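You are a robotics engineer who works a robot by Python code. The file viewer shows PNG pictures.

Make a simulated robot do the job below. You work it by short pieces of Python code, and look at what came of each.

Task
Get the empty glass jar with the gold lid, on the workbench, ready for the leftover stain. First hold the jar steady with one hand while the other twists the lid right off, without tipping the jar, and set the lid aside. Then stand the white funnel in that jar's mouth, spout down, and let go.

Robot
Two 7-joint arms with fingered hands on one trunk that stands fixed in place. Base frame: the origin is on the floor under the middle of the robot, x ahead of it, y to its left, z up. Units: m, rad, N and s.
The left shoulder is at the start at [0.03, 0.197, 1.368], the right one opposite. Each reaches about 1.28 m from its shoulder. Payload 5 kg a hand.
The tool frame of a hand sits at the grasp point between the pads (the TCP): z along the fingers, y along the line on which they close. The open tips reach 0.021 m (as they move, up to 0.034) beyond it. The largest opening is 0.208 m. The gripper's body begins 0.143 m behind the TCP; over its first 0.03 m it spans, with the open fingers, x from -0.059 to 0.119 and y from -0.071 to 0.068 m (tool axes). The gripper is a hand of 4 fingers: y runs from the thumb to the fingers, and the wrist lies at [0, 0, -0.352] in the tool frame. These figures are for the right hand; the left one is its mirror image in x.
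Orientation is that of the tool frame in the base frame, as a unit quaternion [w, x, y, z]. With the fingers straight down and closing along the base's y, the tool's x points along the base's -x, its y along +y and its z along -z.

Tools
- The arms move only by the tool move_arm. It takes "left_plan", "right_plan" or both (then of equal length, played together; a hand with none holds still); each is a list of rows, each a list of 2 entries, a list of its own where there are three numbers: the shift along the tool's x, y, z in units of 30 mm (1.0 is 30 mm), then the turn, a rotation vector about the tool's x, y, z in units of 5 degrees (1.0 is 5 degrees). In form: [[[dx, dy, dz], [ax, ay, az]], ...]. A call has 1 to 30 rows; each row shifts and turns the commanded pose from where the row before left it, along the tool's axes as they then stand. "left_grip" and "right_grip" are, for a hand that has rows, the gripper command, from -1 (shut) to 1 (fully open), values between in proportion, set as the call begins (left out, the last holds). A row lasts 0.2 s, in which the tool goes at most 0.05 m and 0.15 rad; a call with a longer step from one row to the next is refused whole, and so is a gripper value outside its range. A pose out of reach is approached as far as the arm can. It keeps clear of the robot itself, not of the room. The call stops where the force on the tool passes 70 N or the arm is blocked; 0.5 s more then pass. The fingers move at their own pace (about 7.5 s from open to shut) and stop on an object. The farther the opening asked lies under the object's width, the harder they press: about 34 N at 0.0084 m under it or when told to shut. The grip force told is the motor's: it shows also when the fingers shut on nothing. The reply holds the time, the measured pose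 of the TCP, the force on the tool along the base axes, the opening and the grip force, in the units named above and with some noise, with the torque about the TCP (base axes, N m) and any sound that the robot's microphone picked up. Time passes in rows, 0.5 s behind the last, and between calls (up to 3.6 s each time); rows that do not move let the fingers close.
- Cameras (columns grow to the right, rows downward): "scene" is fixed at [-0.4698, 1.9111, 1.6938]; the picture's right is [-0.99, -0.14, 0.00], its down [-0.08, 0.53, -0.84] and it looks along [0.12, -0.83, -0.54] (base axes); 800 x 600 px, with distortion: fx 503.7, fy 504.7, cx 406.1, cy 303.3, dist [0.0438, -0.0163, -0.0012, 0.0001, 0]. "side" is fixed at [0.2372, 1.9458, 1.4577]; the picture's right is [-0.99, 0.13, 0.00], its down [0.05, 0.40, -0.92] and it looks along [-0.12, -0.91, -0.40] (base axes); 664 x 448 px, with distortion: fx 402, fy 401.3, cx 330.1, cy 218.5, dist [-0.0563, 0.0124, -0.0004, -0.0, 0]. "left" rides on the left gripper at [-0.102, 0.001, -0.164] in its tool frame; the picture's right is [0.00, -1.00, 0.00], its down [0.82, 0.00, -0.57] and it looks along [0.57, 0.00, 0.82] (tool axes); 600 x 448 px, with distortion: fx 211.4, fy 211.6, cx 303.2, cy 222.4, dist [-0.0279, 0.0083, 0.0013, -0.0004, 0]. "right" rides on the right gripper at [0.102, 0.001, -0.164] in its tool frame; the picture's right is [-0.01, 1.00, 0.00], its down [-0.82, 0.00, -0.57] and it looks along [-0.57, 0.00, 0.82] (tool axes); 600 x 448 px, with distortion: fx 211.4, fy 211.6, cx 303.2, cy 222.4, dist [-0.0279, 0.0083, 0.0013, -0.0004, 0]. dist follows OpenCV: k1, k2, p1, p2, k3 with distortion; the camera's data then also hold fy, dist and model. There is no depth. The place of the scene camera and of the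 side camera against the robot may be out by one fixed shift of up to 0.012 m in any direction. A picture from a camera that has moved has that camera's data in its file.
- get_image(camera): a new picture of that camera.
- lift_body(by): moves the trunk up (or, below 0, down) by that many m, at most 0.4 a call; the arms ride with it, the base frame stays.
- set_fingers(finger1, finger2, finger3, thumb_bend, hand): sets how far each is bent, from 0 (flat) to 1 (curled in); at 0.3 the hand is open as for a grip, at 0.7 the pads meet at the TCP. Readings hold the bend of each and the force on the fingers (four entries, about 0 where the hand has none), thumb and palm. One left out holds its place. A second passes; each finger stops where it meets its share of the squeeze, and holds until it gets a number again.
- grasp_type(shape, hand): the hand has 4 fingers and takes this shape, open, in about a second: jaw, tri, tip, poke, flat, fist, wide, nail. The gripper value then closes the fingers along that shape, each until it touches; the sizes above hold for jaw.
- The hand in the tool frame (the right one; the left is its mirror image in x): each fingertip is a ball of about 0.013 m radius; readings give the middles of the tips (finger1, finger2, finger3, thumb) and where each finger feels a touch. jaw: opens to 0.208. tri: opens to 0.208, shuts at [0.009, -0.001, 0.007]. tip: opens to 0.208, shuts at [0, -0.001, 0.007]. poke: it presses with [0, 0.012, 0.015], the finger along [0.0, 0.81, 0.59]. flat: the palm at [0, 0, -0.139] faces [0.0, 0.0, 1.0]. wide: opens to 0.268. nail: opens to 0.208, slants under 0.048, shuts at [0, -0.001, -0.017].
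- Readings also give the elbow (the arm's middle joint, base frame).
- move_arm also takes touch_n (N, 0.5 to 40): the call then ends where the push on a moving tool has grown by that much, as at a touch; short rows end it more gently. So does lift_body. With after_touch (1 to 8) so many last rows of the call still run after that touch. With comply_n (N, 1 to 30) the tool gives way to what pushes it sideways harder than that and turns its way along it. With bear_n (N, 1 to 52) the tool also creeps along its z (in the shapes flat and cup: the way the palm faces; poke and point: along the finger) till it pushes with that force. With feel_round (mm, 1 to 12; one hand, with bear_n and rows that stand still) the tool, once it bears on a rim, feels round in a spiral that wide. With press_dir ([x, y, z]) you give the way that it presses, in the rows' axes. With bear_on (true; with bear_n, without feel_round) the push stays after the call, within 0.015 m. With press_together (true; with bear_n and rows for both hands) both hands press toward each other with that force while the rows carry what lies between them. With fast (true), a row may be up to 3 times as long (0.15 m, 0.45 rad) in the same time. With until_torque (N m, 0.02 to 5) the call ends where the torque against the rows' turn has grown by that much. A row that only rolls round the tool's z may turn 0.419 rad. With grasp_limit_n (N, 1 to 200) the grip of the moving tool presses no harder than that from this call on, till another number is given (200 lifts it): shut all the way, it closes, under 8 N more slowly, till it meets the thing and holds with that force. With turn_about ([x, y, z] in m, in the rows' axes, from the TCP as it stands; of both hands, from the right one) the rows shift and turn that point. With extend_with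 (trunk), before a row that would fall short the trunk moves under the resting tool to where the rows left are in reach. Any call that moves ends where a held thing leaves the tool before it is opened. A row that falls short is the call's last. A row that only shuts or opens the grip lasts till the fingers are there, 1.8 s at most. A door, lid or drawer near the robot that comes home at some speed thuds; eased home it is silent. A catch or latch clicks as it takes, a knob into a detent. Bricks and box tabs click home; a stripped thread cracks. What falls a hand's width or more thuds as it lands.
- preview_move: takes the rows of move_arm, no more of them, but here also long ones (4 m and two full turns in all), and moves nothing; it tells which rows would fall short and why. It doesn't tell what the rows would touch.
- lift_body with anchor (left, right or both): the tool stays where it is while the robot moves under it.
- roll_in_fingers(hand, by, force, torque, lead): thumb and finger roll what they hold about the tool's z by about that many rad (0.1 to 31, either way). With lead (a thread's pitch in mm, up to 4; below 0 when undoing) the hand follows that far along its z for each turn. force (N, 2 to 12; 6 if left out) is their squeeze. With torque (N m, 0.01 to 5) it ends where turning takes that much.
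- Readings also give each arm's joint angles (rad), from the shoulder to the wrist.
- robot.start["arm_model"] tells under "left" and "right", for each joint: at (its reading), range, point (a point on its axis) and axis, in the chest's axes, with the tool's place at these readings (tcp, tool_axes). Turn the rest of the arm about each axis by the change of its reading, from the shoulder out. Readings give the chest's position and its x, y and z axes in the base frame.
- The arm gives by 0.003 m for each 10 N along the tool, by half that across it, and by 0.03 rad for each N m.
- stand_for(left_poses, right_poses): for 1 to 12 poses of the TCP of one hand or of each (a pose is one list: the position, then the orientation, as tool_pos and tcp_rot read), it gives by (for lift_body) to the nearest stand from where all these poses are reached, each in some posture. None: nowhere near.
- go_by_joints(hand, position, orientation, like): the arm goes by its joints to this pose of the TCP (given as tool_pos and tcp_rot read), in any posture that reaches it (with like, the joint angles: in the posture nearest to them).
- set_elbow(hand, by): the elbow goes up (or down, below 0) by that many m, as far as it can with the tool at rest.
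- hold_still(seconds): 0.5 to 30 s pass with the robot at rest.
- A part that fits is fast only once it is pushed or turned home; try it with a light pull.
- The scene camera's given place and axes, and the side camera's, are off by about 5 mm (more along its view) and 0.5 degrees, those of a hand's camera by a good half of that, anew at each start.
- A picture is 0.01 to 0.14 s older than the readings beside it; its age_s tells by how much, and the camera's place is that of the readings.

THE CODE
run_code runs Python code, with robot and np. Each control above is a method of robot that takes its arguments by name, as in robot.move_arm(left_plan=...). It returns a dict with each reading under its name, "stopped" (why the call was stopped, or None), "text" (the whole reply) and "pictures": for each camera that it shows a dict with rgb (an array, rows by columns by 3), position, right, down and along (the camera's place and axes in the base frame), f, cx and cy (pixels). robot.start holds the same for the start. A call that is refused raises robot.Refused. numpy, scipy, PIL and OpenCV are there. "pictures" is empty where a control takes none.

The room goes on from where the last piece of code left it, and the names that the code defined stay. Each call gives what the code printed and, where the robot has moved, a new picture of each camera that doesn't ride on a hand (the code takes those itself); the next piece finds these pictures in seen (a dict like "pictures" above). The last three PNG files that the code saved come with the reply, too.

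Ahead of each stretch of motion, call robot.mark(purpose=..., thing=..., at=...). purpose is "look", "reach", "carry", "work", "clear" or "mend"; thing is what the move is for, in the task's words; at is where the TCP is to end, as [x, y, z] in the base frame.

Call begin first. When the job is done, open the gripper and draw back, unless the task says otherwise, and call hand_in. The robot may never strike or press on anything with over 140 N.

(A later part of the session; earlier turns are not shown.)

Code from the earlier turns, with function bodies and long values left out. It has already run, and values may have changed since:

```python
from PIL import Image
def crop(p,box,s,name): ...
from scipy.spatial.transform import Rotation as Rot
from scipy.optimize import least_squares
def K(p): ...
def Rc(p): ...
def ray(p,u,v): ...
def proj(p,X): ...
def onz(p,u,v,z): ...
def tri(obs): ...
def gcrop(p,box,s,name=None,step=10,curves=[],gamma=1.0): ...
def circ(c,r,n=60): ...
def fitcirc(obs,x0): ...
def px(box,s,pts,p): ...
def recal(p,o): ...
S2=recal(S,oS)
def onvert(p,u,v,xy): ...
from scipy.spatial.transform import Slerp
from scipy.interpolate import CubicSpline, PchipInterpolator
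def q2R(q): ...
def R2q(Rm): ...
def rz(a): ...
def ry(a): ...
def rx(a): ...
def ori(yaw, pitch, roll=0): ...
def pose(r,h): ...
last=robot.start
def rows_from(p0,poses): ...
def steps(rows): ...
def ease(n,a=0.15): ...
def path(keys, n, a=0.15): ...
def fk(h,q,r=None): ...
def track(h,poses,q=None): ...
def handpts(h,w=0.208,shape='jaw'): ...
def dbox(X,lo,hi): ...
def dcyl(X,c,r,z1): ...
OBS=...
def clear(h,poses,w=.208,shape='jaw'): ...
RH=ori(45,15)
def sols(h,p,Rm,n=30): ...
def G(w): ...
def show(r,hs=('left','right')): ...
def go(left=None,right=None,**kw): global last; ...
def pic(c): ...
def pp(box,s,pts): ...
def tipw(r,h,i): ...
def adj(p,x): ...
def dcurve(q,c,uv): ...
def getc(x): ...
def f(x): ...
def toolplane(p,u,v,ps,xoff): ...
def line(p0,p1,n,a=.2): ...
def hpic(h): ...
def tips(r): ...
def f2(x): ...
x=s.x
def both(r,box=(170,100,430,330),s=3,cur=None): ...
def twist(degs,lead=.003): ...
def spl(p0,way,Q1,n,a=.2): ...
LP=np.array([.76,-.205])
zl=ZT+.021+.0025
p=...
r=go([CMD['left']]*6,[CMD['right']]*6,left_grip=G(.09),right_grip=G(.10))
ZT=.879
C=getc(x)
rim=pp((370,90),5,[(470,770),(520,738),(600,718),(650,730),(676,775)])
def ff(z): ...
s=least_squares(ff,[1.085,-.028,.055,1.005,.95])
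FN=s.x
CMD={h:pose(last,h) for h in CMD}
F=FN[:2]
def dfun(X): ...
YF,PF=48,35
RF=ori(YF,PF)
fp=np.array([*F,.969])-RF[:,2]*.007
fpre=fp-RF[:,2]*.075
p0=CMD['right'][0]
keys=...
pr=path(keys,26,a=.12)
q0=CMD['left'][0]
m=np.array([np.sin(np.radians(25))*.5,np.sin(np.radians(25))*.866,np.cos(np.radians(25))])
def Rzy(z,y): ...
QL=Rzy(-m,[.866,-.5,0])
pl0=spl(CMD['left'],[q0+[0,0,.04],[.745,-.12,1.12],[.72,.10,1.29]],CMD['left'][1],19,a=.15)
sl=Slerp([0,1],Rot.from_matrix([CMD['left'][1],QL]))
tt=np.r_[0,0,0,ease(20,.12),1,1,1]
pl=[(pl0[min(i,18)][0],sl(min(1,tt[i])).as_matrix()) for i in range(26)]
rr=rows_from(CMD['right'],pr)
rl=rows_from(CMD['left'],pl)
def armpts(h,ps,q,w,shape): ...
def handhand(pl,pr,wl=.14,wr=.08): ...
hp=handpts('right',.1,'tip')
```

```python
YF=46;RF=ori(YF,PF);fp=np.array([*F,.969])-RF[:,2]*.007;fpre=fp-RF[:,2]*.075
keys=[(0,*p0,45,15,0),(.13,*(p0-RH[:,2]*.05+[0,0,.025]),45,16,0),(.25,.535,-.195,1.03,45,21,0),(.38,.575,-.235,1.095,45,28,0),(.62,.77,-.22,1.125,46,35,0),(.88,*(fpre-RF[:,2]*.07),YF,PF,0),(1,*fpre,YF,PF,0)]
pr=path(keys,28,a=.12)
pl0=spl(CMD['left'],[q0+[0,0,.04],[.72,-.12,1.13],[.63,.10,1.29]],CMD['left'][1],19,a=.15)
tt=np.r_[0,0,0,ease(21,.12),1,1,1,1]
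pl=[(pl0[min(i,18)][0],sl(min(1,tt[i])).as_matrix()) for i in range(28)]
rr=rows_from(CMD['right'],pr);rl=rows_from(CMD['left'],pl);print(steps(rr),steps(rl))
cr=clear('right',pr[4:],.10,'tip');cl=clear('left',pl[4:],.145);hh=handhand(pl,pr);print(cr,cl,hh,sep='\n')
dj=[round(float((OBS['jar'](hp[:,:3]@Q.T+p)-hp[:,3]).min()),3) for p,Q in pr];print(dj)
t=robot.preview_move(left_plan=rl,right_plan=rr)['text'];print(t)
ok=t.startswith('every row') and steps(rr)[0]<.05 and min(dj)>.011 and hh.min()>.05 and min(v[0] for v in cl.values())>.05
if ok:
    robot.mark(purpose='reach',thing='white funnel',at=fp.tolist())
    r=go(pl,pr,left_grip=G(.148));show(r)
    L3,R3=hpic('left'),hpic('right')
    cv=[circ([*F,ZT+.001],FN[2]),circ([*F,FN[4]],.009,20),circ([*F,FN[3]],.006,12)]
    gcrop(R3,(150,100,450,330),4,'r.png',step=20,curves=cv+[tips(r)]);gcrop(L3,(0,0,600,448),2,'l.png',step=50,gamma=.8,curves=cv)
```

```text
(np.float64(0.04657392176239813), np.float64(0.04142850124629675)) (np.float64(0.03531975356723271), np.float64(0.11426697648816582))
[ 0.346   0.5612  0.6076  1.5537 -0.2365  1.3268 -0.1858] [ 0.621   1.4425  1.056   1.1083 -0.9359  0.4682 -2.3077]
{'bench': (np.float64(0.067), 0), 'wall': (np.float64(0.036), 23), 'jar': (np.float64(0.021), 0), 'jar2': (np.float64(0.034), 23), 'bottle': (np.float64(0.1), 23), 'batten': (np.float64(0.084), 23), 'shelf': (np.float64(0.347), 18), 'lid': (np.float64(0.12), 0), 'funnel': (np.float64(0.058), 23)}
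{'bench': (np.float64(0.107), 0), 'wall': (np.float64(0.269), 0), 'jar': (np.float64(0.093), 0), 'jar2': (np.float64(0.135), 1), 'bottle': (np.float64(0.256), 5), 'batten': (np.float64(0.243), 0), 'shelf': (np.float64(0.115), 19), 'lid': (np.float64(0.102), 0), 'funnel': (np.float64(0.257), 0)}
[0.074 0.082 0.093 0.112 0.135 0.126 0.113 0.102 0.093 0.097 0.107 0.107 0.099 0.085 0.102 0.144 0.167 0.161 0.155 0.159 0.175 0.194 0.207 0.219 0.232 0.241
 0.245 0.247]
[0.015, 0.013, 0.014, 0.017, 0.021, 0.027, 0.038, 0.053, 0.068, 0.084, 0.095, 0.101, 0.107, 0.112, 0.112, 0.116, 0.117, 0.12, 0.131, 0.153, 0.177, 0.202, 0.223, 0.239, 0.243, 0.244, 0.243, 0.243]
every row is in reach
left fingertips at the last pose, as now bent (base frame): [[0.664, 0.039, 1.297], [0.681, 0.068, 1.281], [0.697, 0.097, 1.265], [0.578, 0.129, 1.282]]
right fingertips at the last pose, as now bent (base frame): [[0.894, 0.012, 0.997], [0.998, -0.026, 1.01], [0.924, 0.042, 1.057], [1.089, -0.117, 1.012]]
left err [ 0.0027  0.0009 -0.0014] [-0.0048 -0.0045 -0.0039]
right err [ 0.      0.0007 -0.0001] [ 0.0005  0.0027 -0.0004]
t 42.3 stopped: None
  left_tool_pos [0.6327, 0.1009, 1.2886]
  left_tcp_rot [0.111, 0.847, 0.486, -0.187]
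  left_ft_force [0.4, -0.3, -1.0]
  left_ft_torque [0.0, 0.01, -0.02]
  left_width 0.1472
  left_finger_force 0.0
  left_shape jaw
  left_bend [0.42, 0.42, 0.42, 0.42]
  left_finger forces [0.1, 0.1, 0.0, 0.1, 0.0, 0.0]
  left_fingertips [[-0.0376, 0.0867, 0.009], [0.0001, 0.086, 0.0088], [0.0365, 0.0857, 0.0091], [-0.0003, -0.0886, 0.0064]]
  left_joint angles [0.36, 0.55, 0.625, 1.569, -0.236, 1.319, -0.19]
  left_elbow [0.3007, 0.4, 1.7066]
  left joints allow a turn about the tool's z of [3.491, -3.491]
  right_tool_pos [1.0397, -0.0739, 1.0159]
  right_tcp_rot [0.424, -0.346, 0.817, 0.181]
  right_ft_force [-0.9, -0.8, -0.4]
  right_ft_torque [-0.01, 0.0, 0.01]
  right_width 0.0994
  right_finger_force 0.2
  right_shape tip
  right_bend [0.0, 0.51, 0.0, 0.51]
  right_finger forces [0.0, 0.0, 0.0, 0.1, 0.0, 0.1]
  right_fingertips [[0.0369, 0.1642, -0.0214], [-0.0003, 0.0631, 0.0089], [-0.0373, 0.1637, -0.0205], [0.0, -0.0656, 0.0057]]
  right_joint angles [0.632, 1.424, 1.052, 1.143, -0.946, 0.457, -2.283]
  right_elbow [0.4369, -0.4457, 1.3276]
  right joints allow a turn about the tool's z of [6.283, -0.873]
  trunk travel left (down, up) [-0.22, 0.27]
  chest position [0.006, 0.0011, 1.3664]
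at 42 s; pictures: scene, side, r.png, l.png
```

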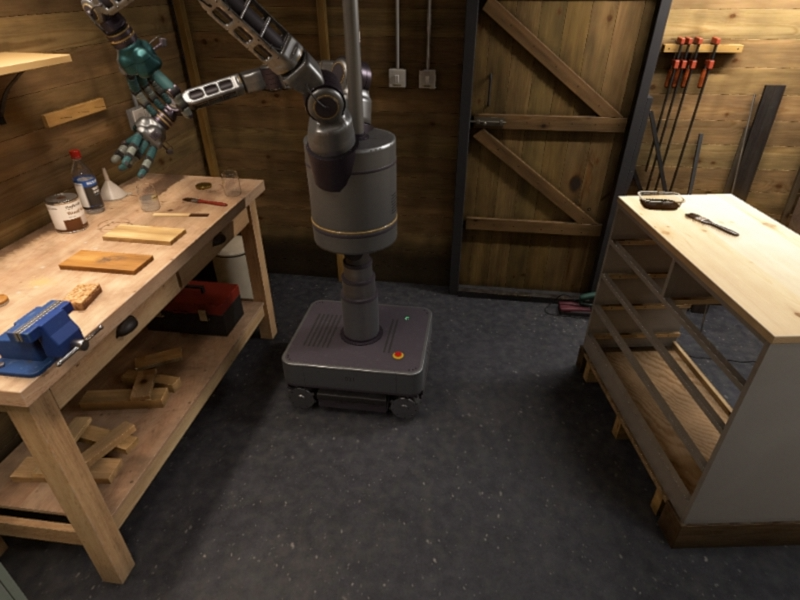

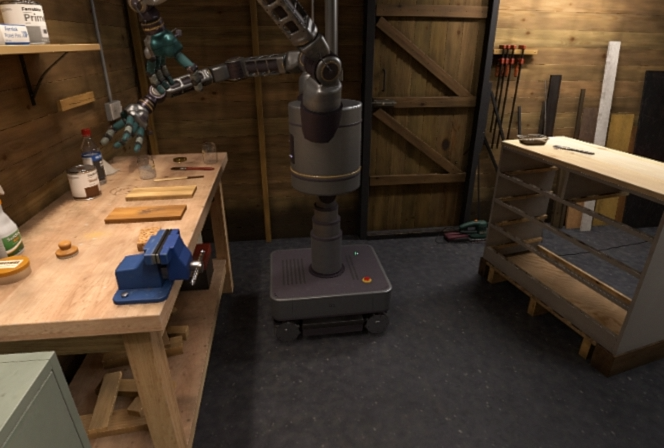

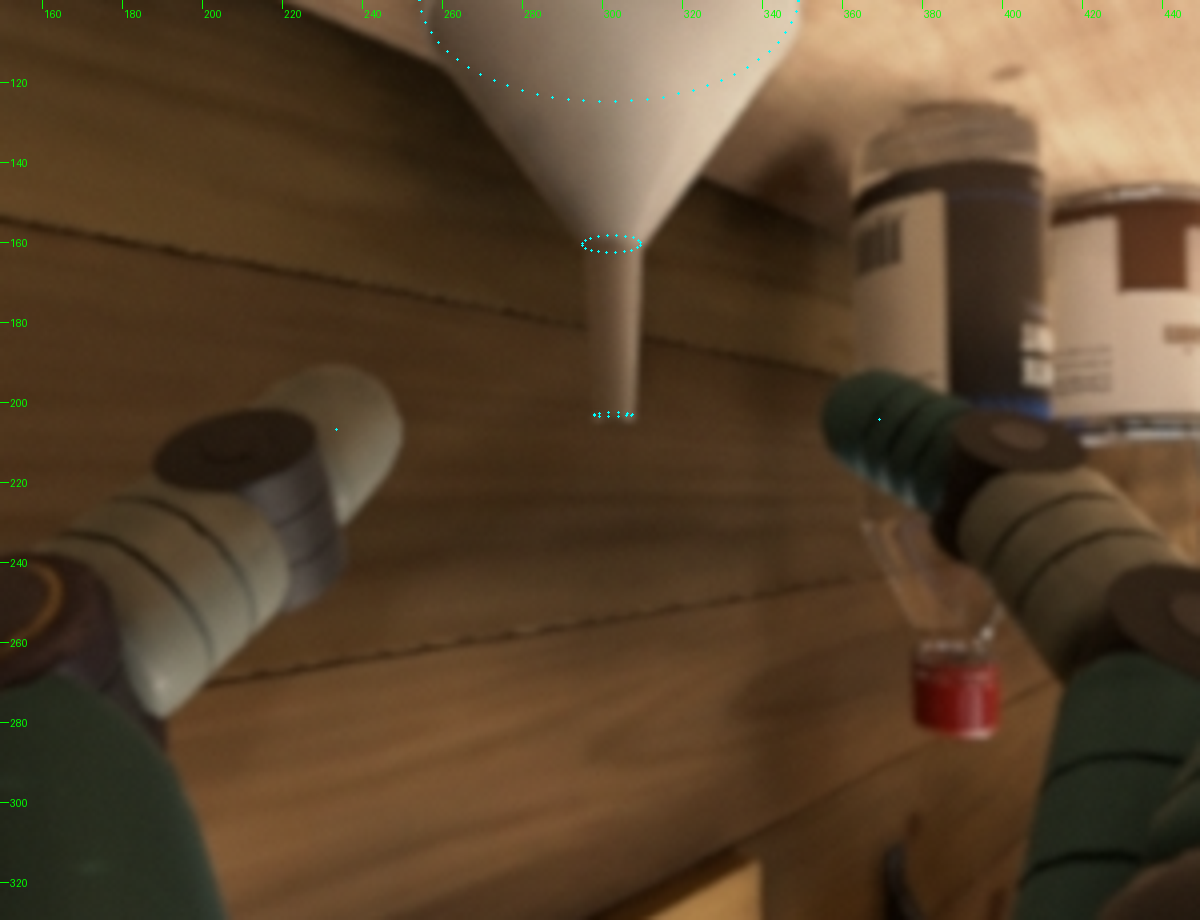

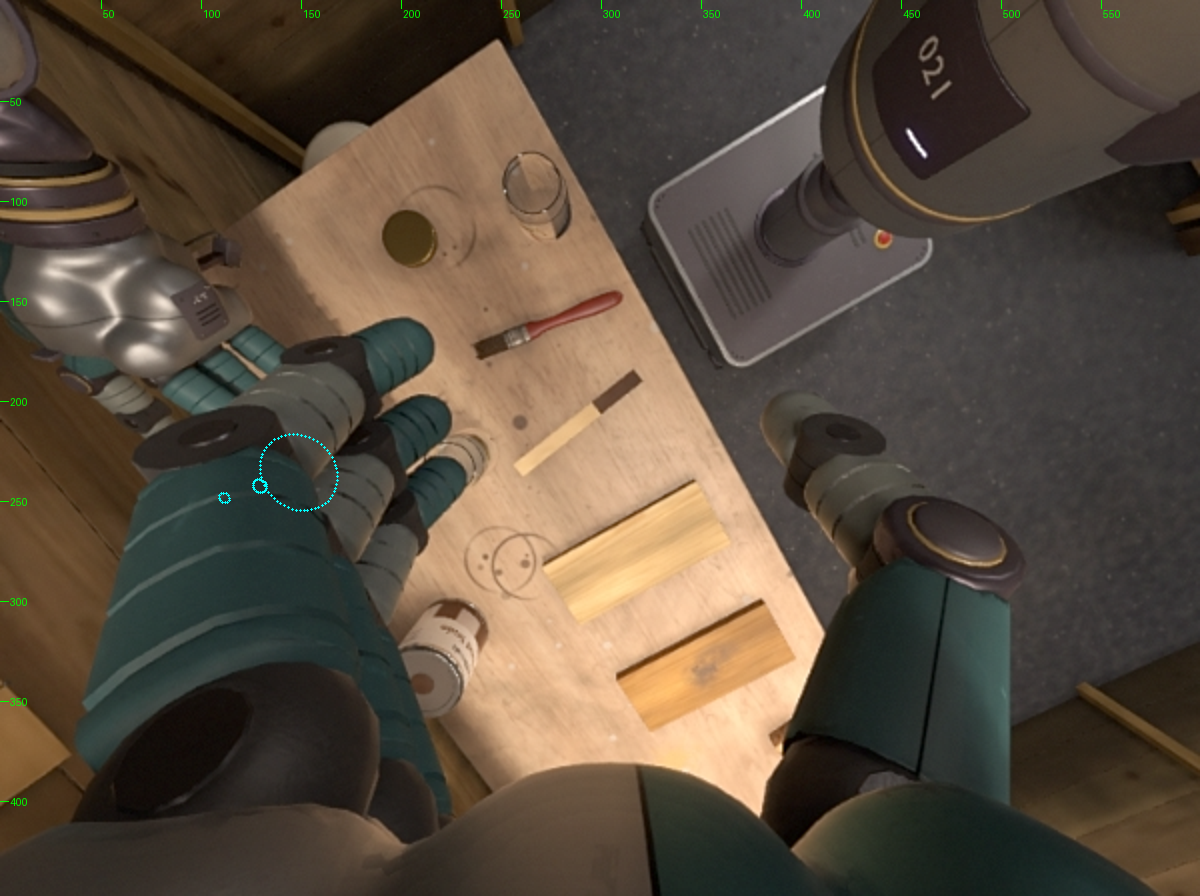

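```python
gcrop(R3,(220,40,390,215),6,'r.png',step=10,curves=cv)
print([onz(R3,u,v,ZT) for u,v in [(224,100),(257,114.5),(327,144),(360,157)]])
```

```text
[array([ 1.148 , -0.0976,  0.879 ]), array([ 1.1495, -0.0497,  0.879 ]), array([1.1494, 0.1064, 0.879 ]), array([1.145 , 0.2238, 0.879 ])]
at 42 s; pictures: r.png
```

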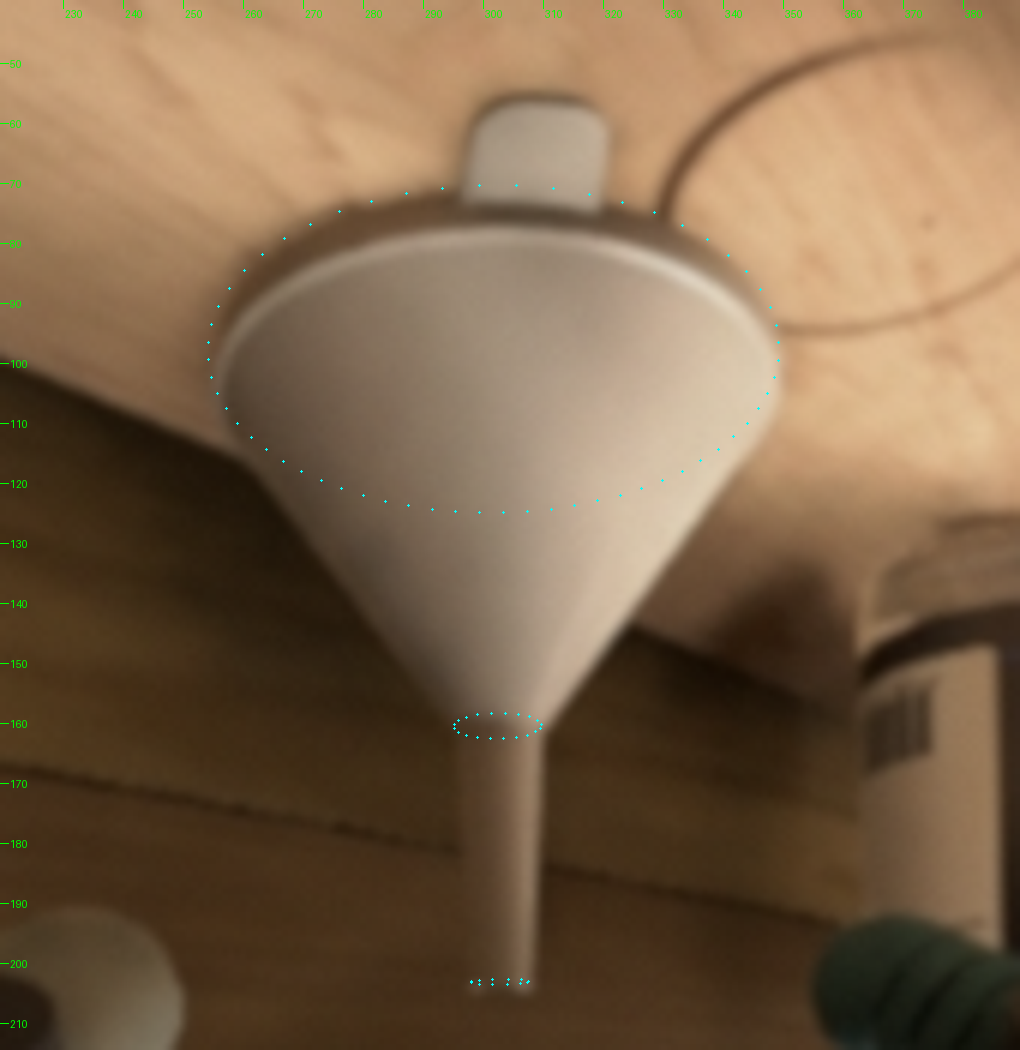

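```python
F=F+np.array([.0003,.0012]);fp=np.array([*F,.970])-RF[:,2]*.0068+RF[:,1]*.0003
pr=line(CMD['right'],(fp,RF),12,a=.3)
r=go(None,pr,right_grip=G(.036));show(r,['right'])
cv=[circ([*F,ZT+.001],.057),circ([*F,ZT+.009],.057),circ([*F,FN[4]+.001],.0085,20),circ([*F,FN[3]+.001],.0065,12)]
gcrop(hpic('right'),(180,70,430,290),4,'r.png',step=20,curves=cv+[tips(r)],gamma=.7);print(tips(r)[4:])
```

```text
right err [-0.0026 -0.0005 -0.0014] [0.0006 0.0047 0.0024]
t 45.1 stopped: None
  right_tool_pos [1.0799, -0.0294, 0.9725]
  right_tcp_rot [0.423, -0.347, 0.817, 0.182]
  right_ft_force [0.6, 0.0, -0.3]
  right_ft_torque [-0.03, -0.02, 0.0]
  right_width 0.0367
  right_finger_force 0.1
  right_shape tip
  right_bend [0.01, 0.63, 0.0, 0.63]
  right_finger forces [0.1, 0.1, 0.0, 0.0, 0.1, 0.0]
  right_fingertips [[0.0369, 0.1601, -0.0159], [0.0005, 0.0305, 0.0081], [-0.0373, 0.1637, -0.0205], [-0.0002, -0.0334, 0.0056]]
  right_joint angles [0.506, 1.564, 1.091, 0.897, -0.923, 0.504, -2.395]
  right_elbow [0.4679, -0.3775, 1.287]
  right joints allow a turn about the tool's z of [6.283, -0.698]
  trunk travel left (down, up) [-0.22, 0.27]
  chest position [0.0062, 0.0015, 1.3664]
[[ 0.9407  0.0569  0.9521]
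 [ 1.0623 -0.0037  0.9675]
 [ 0.9653  0.0873  1.0154]
 [ 1.1072 -0.0492  0.9693]]
at 45 s; pictures: scene, side, r.png
```

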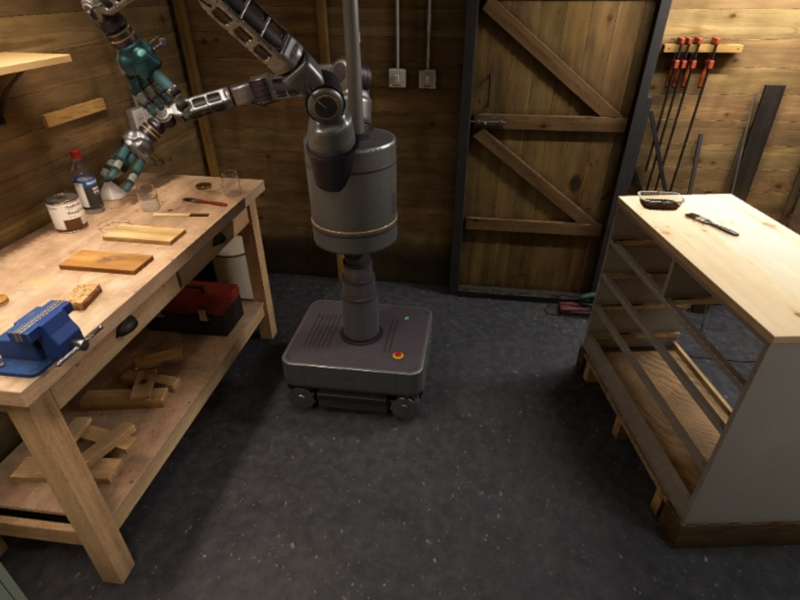

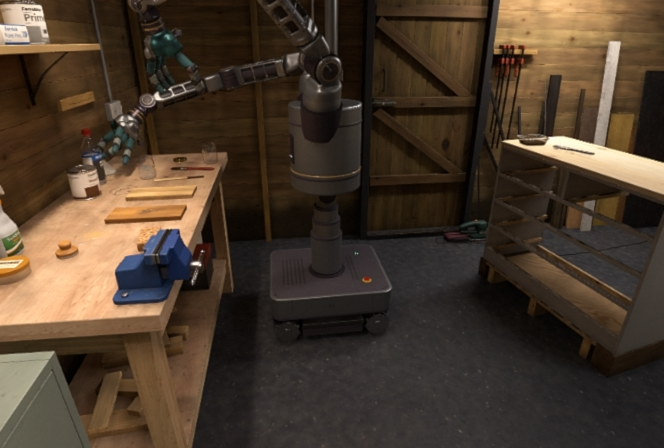

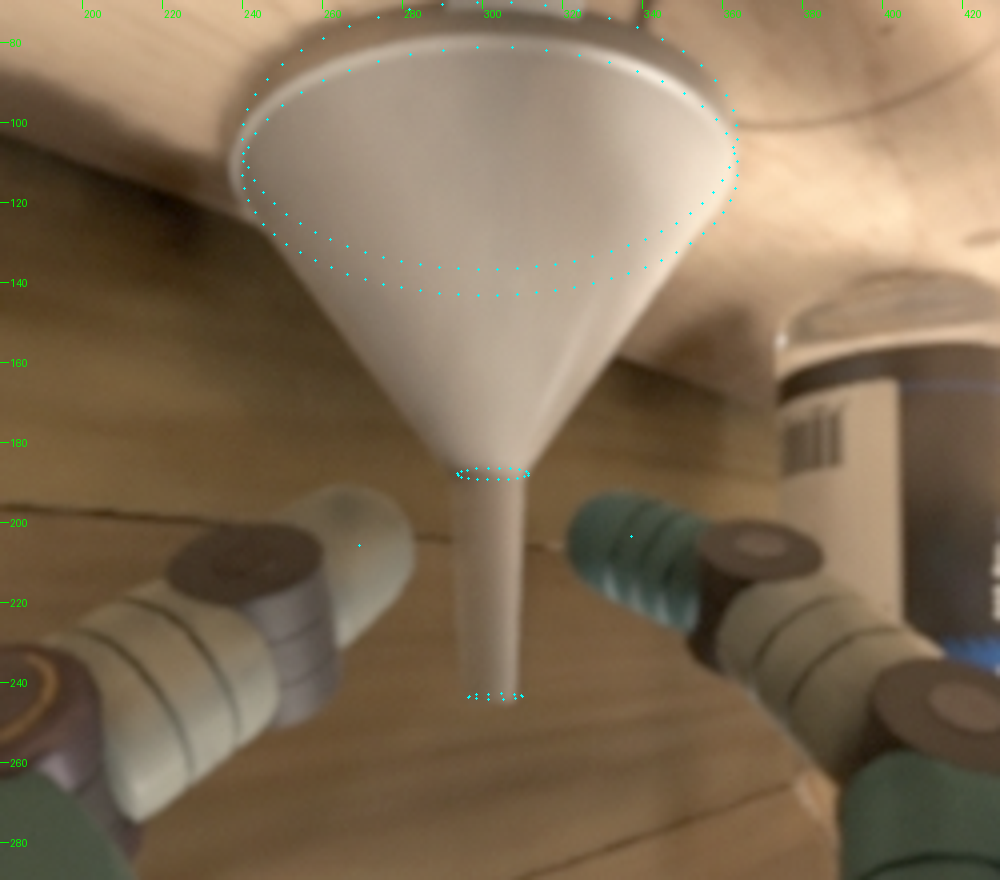

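```python
r=go(None,[CMD['right']]*4,right_grip=-1,grasp_limit_n=15);show(r,['right'])
rpick=r;R4=hpic('right')
gcrop(R4,(180,50,430,290),4,'r.png',step=20,curves=cv+[tips(r)],gamma=.7);print(tips(r)[4:])
```

```text
right err [-0.0025 -0.0006 -0.0012] [ 0.0005  0.0027 -0.0004]
t 47.4 stopped: None
  right_tool_pos [1.08, -0.0295, 0.9727]
  right_tcp_rot [0.424, -0.346, 0.817, 0.181]
  right_ft_force [-0.1, -0.2, 0.3]
  right_mean force [0.23, 0.01, 0.03]
  right_ft_torque [0.02, -0.03, -0.01]
  right_width 0.0155
  right_finger_force 14.9
  right_shape tip
  right_bend [0.14, 0.69, 0.21, 0.66]
  right_finger forces [0.0, 12.9, 0.1, 0.0, 12.6, 0.0]
  right_fingertips [[0.0366, 0.1417, -0.0003], [0.0002, 0.0167, 0.008], [-0.0371, 0.1316, 0.0033], [-0.0005, -0.0232, 0.005]]
  right_touch [None, [0.0011, 0.0068, 0.0062], None, [0.001, -0.0107, 0.0037]]
  right_joint angles [0.506, 1.562, 1.087, 0.899, -0.925, 0.503, -2.391]
  right_elbow [0.4679, -0.3775, 1.287]
  right joints allow a turn about the tool's z of [6.283, -0.698]
  trunk travel left (down, up) [-0.22, 0.27]
  chest position [0.0062, 0.0015, 1.3664]
[[ 0.9633  0.0537  0.9433]
 [ 1.0725 -0.0133  0.968 ]
 [ 1.0021  0.0792  1.0015]
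 [ 1.0997 -0.0425  0.9702]]
at 47 s; pictures: scene, side, r.png
```

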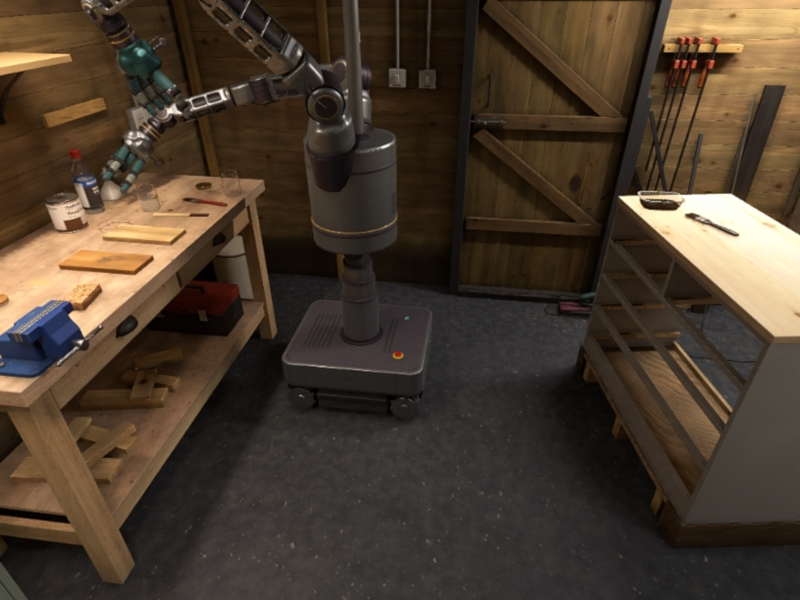

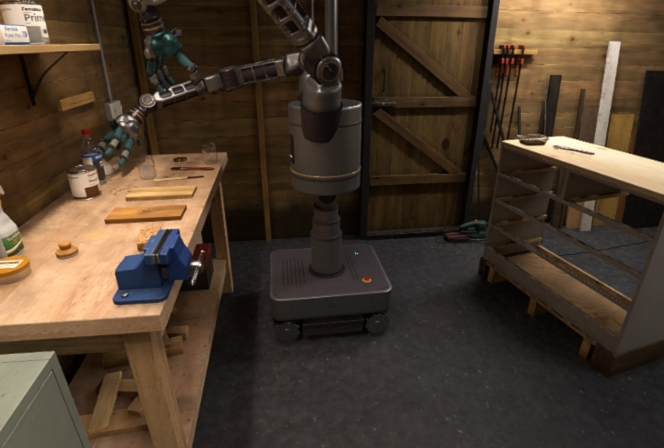

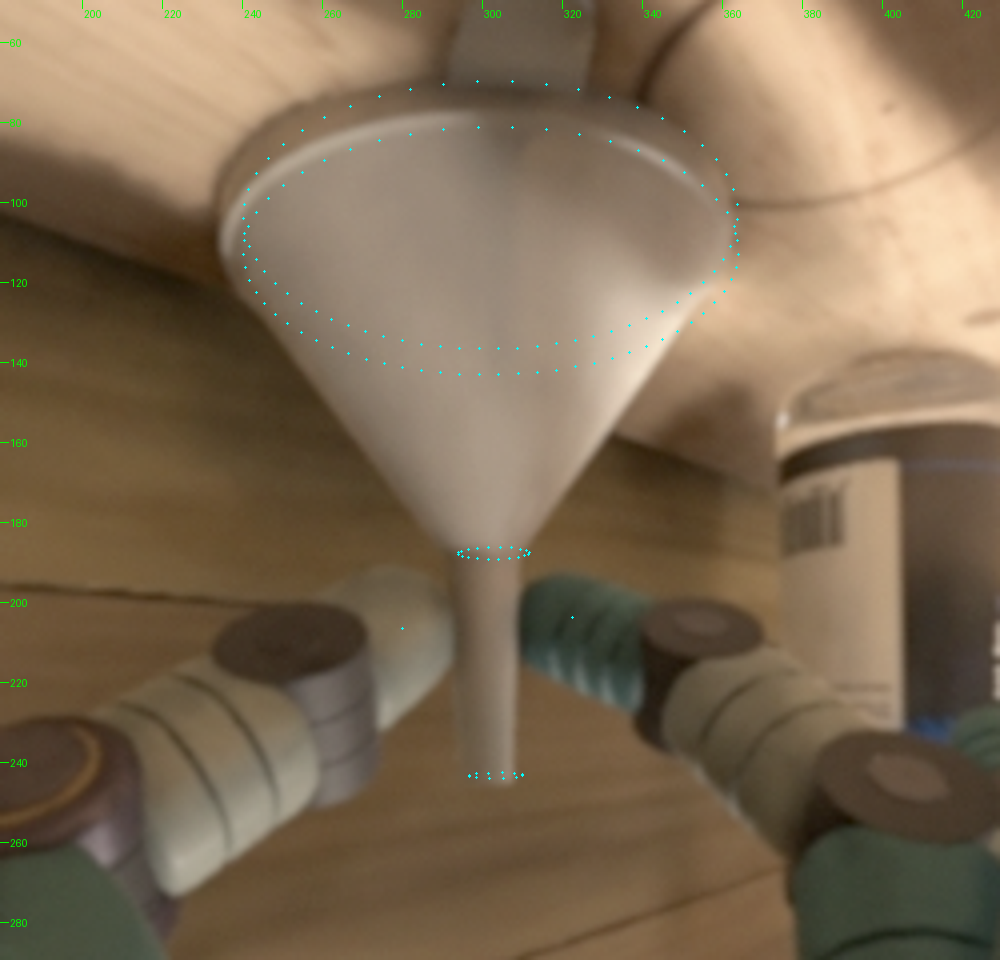

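```python
p,Q=CMD['right']
pr=spl(CMD['right'],[p+[-.004,-.004,.018],[1.04,-.075,1.03],[.97,-.14,1.07]],Q,11,a=.25)
HP=np.array([.75,-.13,1.11]);RHO=ori(60,-10,180)
robot.mark(purpose='carry',thing='white funnel',at=HP.tolist())
r=go(None,pr);show(r,['right'])
R5=hpic('right')
a=gcrop(R4,(200,30,410,270),3,step=20,gamma=.7);b=gcrop(R5,(200,30,410,270),3,step=20,gamma=.7)
im=Image.new('RGB',(a.width+b.width,a.height));im.paste(a,(0,0));im.paste(b,(a.width,0));im.save('b.png')
pr=path([(0,*CMD['right'][0],46,35,0),(.4,.88,-.15,1.105,51,19,72),(1,*HP,60,-10,180)],27,a=.12)
rimc=HP+RHO[:,2]*.004+m*.089
pl=[CMD['left']]*12+line(CMD['left'],(rimc+m*.10,QL),15,a=.3)
rr=rows_from(CMD['right'],pr);rl=rows_from(CMD['left'],pl);print(steps(rr),steps(rl))
print(clear('right',pr,.02,'tip'),clear('left',pl,.148),handhand(pl,pr,.148,.02),sep='\n')
print(robot.preview_move(left_plan=rows_from(CMD['left'],pl+[(rimc,QL)]),right_plan=rows_from(CMD['right'],pr+[pr[-1]]))['text'])
```

```text
right err [-0.001  -0.001   0.0018] [0.0006 0.0047 0.0024]
t 50.6 stopped: None
  right_tool_pos [0.969, -0.141, 1.0718]
  right_tcp_rot [0.423, -0.347, 0.817, 0.182]
  right_ft_force [0.5, 0.4, -0.4]
  right_ft_torque [0.06, -0.02, -0.07]
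  right_width 0.0155
  right_finger_force 15.0
  right_shape tip
  right_bend [0.13, 0.69, 0.25, 0.66]
  right_finger forces [0.1, 13.1, 0.0, 0.1, 12.6, 0.0]
  right_fingertips [[0.0368, 0.1423, -0.0022], [0.0002, 0.0167, 0.008], [-0.037, 0.1231, 0.0055], [-0.0005, -0.0232, 0.005]]
  right_touch [None, [0.0008, 0.0068, 0.0062], None, [0.0016, -0.0102, 0.004]]
  right_joint angles [0.815, 1.253, 1.072, 1.421, -0.941, 0.429, -2.217]
  right_elbow [0.3787, -0.5317, 1.3857]
  right joints allow a turn about the tool's z of [6.283, -0.873]
  trunk travel left (down, up) [-0.22, 0.27]
  chest position [0.0056, 0.0007, 1.3664]
(np.float64(0.010885536842744467), np.float64(0.13916055794797638)) (np.float64(0.02140679180111011), np.float64(1.356662463198142e-16))
[-0.028   1.0204  0.5473  0.8284 -0.3509  1.5672 -0.0682] [ 1.2959  1.5777  1.1113  1.6918  0.3102  0.689  -0.7438]
{'bench': (np.float64(0.123), 26), 'wall': (np.float64(0.141), 0), 'jar': (np.float64(0.058), 26), 'jar2': (np.float64(0.108), 0), 'bottle': (np.float64(0.195), 1), 'batten': (np.float64(0.142), 0), 'shelf': (np.float64(0.283), 7), 'lid': (np.float64(0.13), 19), 'funnel': (np.float64(0.145), 0)}
{'bench': (np.float64(0.357), 26), 'wall': (np.float64(0.21), 26), 'jar': (np.float64(0.304), 26), 'jar2': (np.float64(0.265), 18), 'bottle': (np.float64(0.249), 23), 'batten': (np.float64(0.213), 26), 'shelf': (np.float64(0.008), 22), 'lid': (np.float64(0.37), 26), 'funnel': (np.float64(0.306), 26)}
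[0.192 0.186 0.179 0.171 0.168 0.157 0.148 0.142 0.141 0.145 0.151 0.16  0.17  0.177 0.18  0.179 0.174 0.168 0.162 0.155 0.145 0.139 0.137 0.141 0.145 0.148
 0.149]
every row is in reach
left fingertips at the last pose, as now bent (base frame): [[0.828, -0.17, 1.198], [0.844, -0.141, 1.182], [0.861, -0.112, 1.166], [0.694, -0.052, 1.184]]
right fingertips at the last pose, as now bent (base frame): [[0.867, -0.209, 1.146], [0.767, -0.132, 1.111], [0.862, -0.182, 1.074], [0.731, -0.115, 1.111]]
at 51 s; pictures: scene, side, b.png
```

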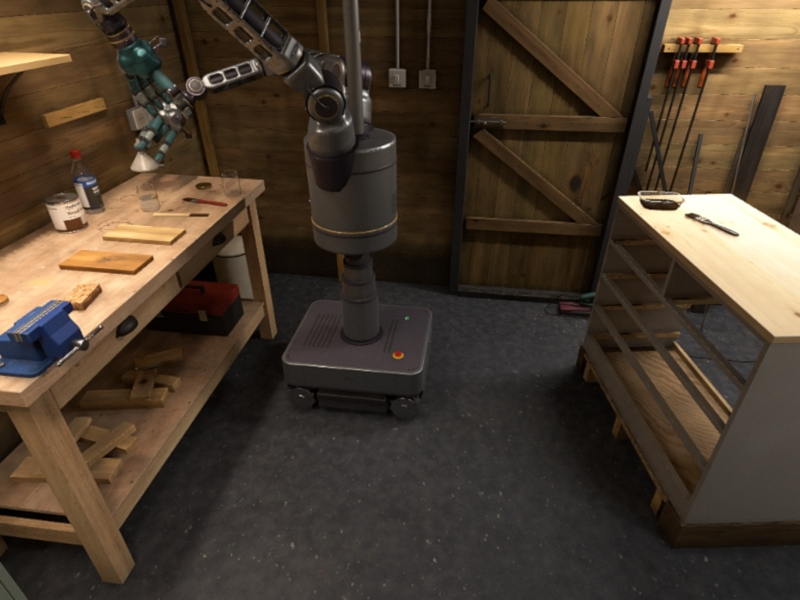

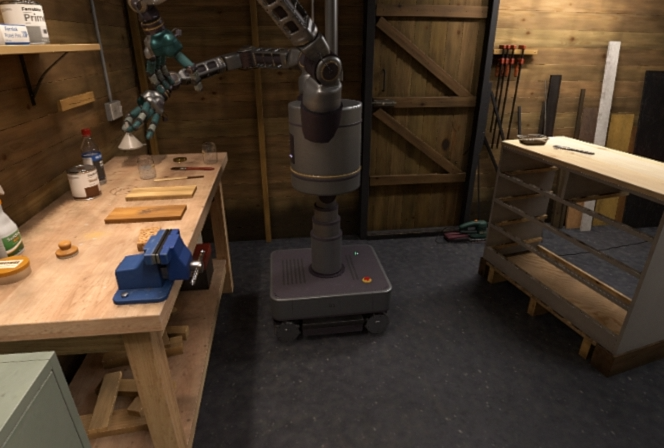

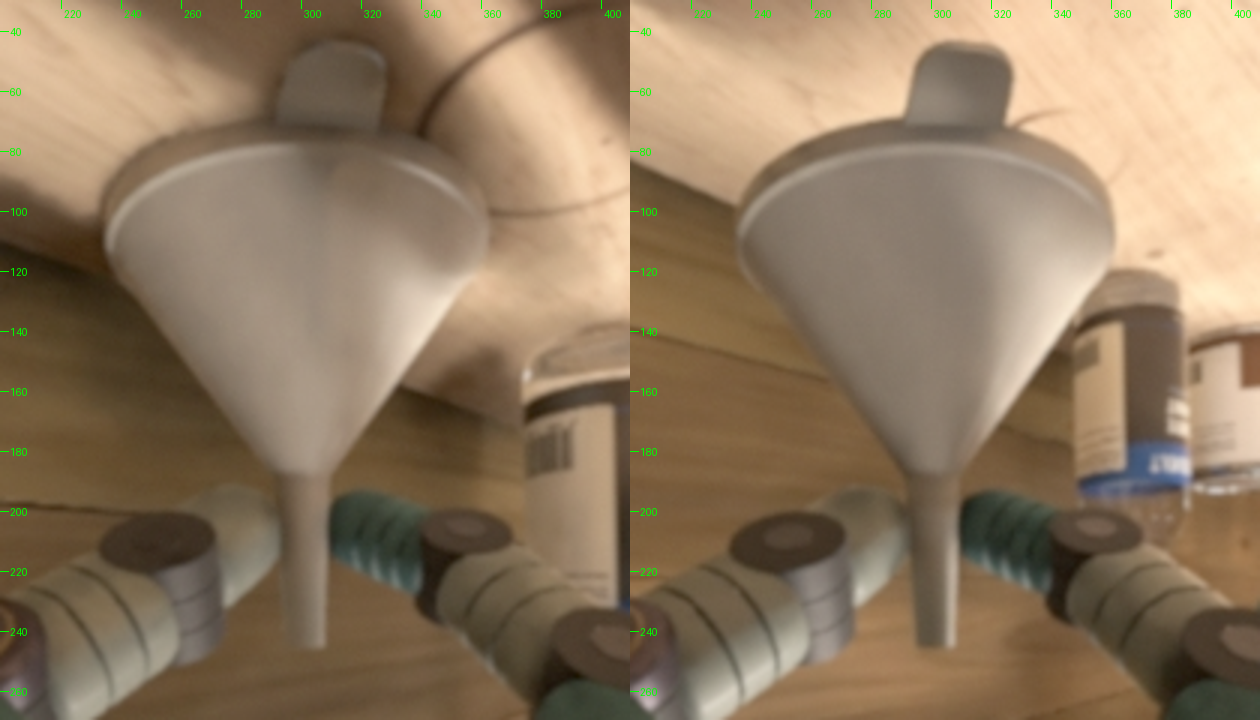

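```python
HP=np.array([.675,-.19,1.135])
pr=path([(0,*CMD['right'][0],46,35,0),(.4,.86,-.17,1.12,51,19,72),(1,*HP,60,-10,180)],27,a=.12)
rimc=HP+RHO[:,2]*.004+m*.089
pl=[CMD['left']]*12+line(CMD['left'],(rimc+m*.075,QL),15,a=.3)
rr=rows_from(CMD['right'],pr);rl=rows_from(CMD['left'],pl);print(steps(rr),steps(rl))
cr,cl,hh=clear('right',pr,.02,'tip'),clear('left',pl,.148),handhand(pl,pr,.148,.02);print(cr,cl,hh,sep='\n')
# funnel against left hand
mt=np.array([np.cos(np.radians(35)),0,np.sin(np.radians(35))]);e2=np.cross(mt,[0,1,0]);ang=np.linspace(0,6.28,24)
fpt=np.r_[[[0,0,.004]+mt*.09+.058*(np.cos(a)*np.array([0,1,0])+np.sin(a)*e2) for a in ang],[[0,0,.004]+mt*.09-.08*e2]]
hl=handpts('left',.148);df=[]
for (a,A),(b,B) in zip(pl,pr): df.append((np.linalg.norm((hl[:,:3]@A.T+a)[:,None]-(fpt@B.T+b)[None],axis=2)-hl[:,3:]).min())
print(np.round(df,3))
t=robot.preview_move(left_plan=rows_from(CMD['left'],pl+[(rimc,QL)]),right_plan=rows_from(CMD['right'],pr+[pr[-1]]))['text'];print(t)
if t.startswith('every row') and min(df)>.03 and min(v[0] for v in cl.values())>.06 and min(v[0] for v in cr.values())>.04:
    robot.mark(purpose='carry',thing='white funnel',at=HP.tolist())
    r=go(pl,pr);show(r)
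    L6,R6=hpic('left'),hpic('right')
    gcrop(L6,(150,60,450,310),4,'l.png',step=20,gamma=.8,curves=[tips(r)]);gcrop(R6,(150,20,450,270),4,'r.png',step=20,gamma=.8,curves=[tips(r)])
```

```text
(np.float64(0.013602493769515086), np.float64(0.13916055794797638)) (np.float64(0.022820983959011134), np.float64(1.356662463198142e-16))
[-0.0396  0.8889  0.5765  1.1675 -0.3193  1.3711  0.0774] [ 1.4665  1.4717  1.1043  1.8321  0.324   0.7511 -0.7418]
{'bench': (np.float64(0.154), 23), 'wall': (np.float64(0.141), 0), 'jar': (np.float64(0.114), 23), 'jar2': (np.float64(0.109), 0), 'bottle': (np.float64(0.196), 0), 'batten': (np.float64(0.142), 0), 'shelf': (np.float64(0.287), 6), 'lid': (np.float64(0.162), 0), 'funnel': (np.float64(0.145), 0)}
{'bench': (np.float64(0.36), 26), 'wall': (np.float64(0.29), 26), 'jar': (np.float64(0.277), 26), 'jar2': (np.float64(0.274), 16), 'bottle': (np.float64(0.301), 16), 'batten': (np.float64(0.292), 26), 'shelf': (np.float64(0.079), 19), 'lid': (np.float64(0.348), 26), 'funnel': (np.float64(0.378), 24)}
[0.192 0.186 0.177 0.169 0.166 0.155 0.143 0.138 0.136 0.138 0.145 0.156 0.168 0.176 0.18  0.18  0.175 0.169 0.154 0.139 0.127 0.118 0.114 0.117 0.122 0.126
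 0.127]
[0.377 0.367 0.351 0.331 0.311 0.29  0.271 0.252 0.235 0.22  0.207 0.194 0.182 0.166 0.149 0.128 0.106 0.087 0.07  0.056 0.045 0.038 0.037 0.038 0.044 0.048
 0.049]
every row is in reach
left fingertips at the last pose, as now bent (base frame): [[0.752, -0.23, 1.224], [0.769, -0.201, 1.208], [0.786, -0.172, 1.192], [0.619, -0.112, 1.21]]
right fingertips at the last pose, as now bent (base frame): [[0.793, -0.269, 1.171], [0.693, -0.192, 1.136], [0.788, -0.242, 1.099], [0.657, -0.174, 1.136]]
left err [0.0023 0.0015 0.0005] [-0.0071 -0.0013 -0.0061]
right err [-0.0011  0.      0.0003] [-0.0032 -0.0024  0.0036]
t 57.1 stopped: None
  left_tool_pos [0.7139, -0.1251, 1.2848]
  left_tcp_rot [0.111, 0.847, 0.485, -0.189]
  left_ft_force [0.4, 0.2, -0.3]
  left_ft_torque [-0.03, 0.01, -0.01]
  left_width 0.1472
  left_finger_force 0.1
  left_shape jaw
  left_bend [0.42, 0.42, 0.42, 0.42]
  left_finger forces [0.0, 0.0, 0.0, 0.1, 0.1, 0.0]
  left_fingertips [[-0.0376, 0.0867, 0.009], [0.0001, 0.086, 0.0088], [0.0365, 0.0857, 0.0091], [-0.0003, -0.0886, 0.0064]]
  left_joint angles [-0.03, 0.871, 0.574, 1.185, -0.307, 1.365, 0.063]
  left_elbow [0.4208, 0.2609, 1.6433]
  left joints allow a turn about the tool's z of [3.491, -3.316]
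  right_tool_pos [0.6739, -0.19, 1.1353]
  right_tcp_rot [-0.383, 0.556, 0.324, 0.663]
  right_ft_force [0.5, 0.2, -0.8]
  right_ft_torque [-0.03, -0.02, 0.03]
  right_width 0.0155
  right_finger_force 14.9
  right_shape tip
  right_bend [0.13, 0.69, 0.25, 0.66]
  right_finger forces [0.0, 13.0, 0.0, 0.0, 12.8, 0.1]
  right_fingertips [[0.0368, 0.1423, -0.0022], [0.0002, 0.0167, 0.008], [-0.037, 0.1231, 0.0055], [-0.0005, -0.0232, 0.005]]
  right_touch [None, [0.0011, 0.0074, 0.006], None, [0.0021, -0.0103, 0.0045]]
  right_joint angles [1.475, 1.464, 1.108, 1.854, 0.321, 0.742, -0.744]
  right_elbow [0.1143, -0.6493, 1.2381]
  right joints allow a turn about the tool's z of [4.363, -3.142]
  trunk travel left (down, up) [-0.22, 0.27]
  chest position [0.006, -0.002, 1.366]
at 57 s; pictures: scene, side, l.png, r.png
```

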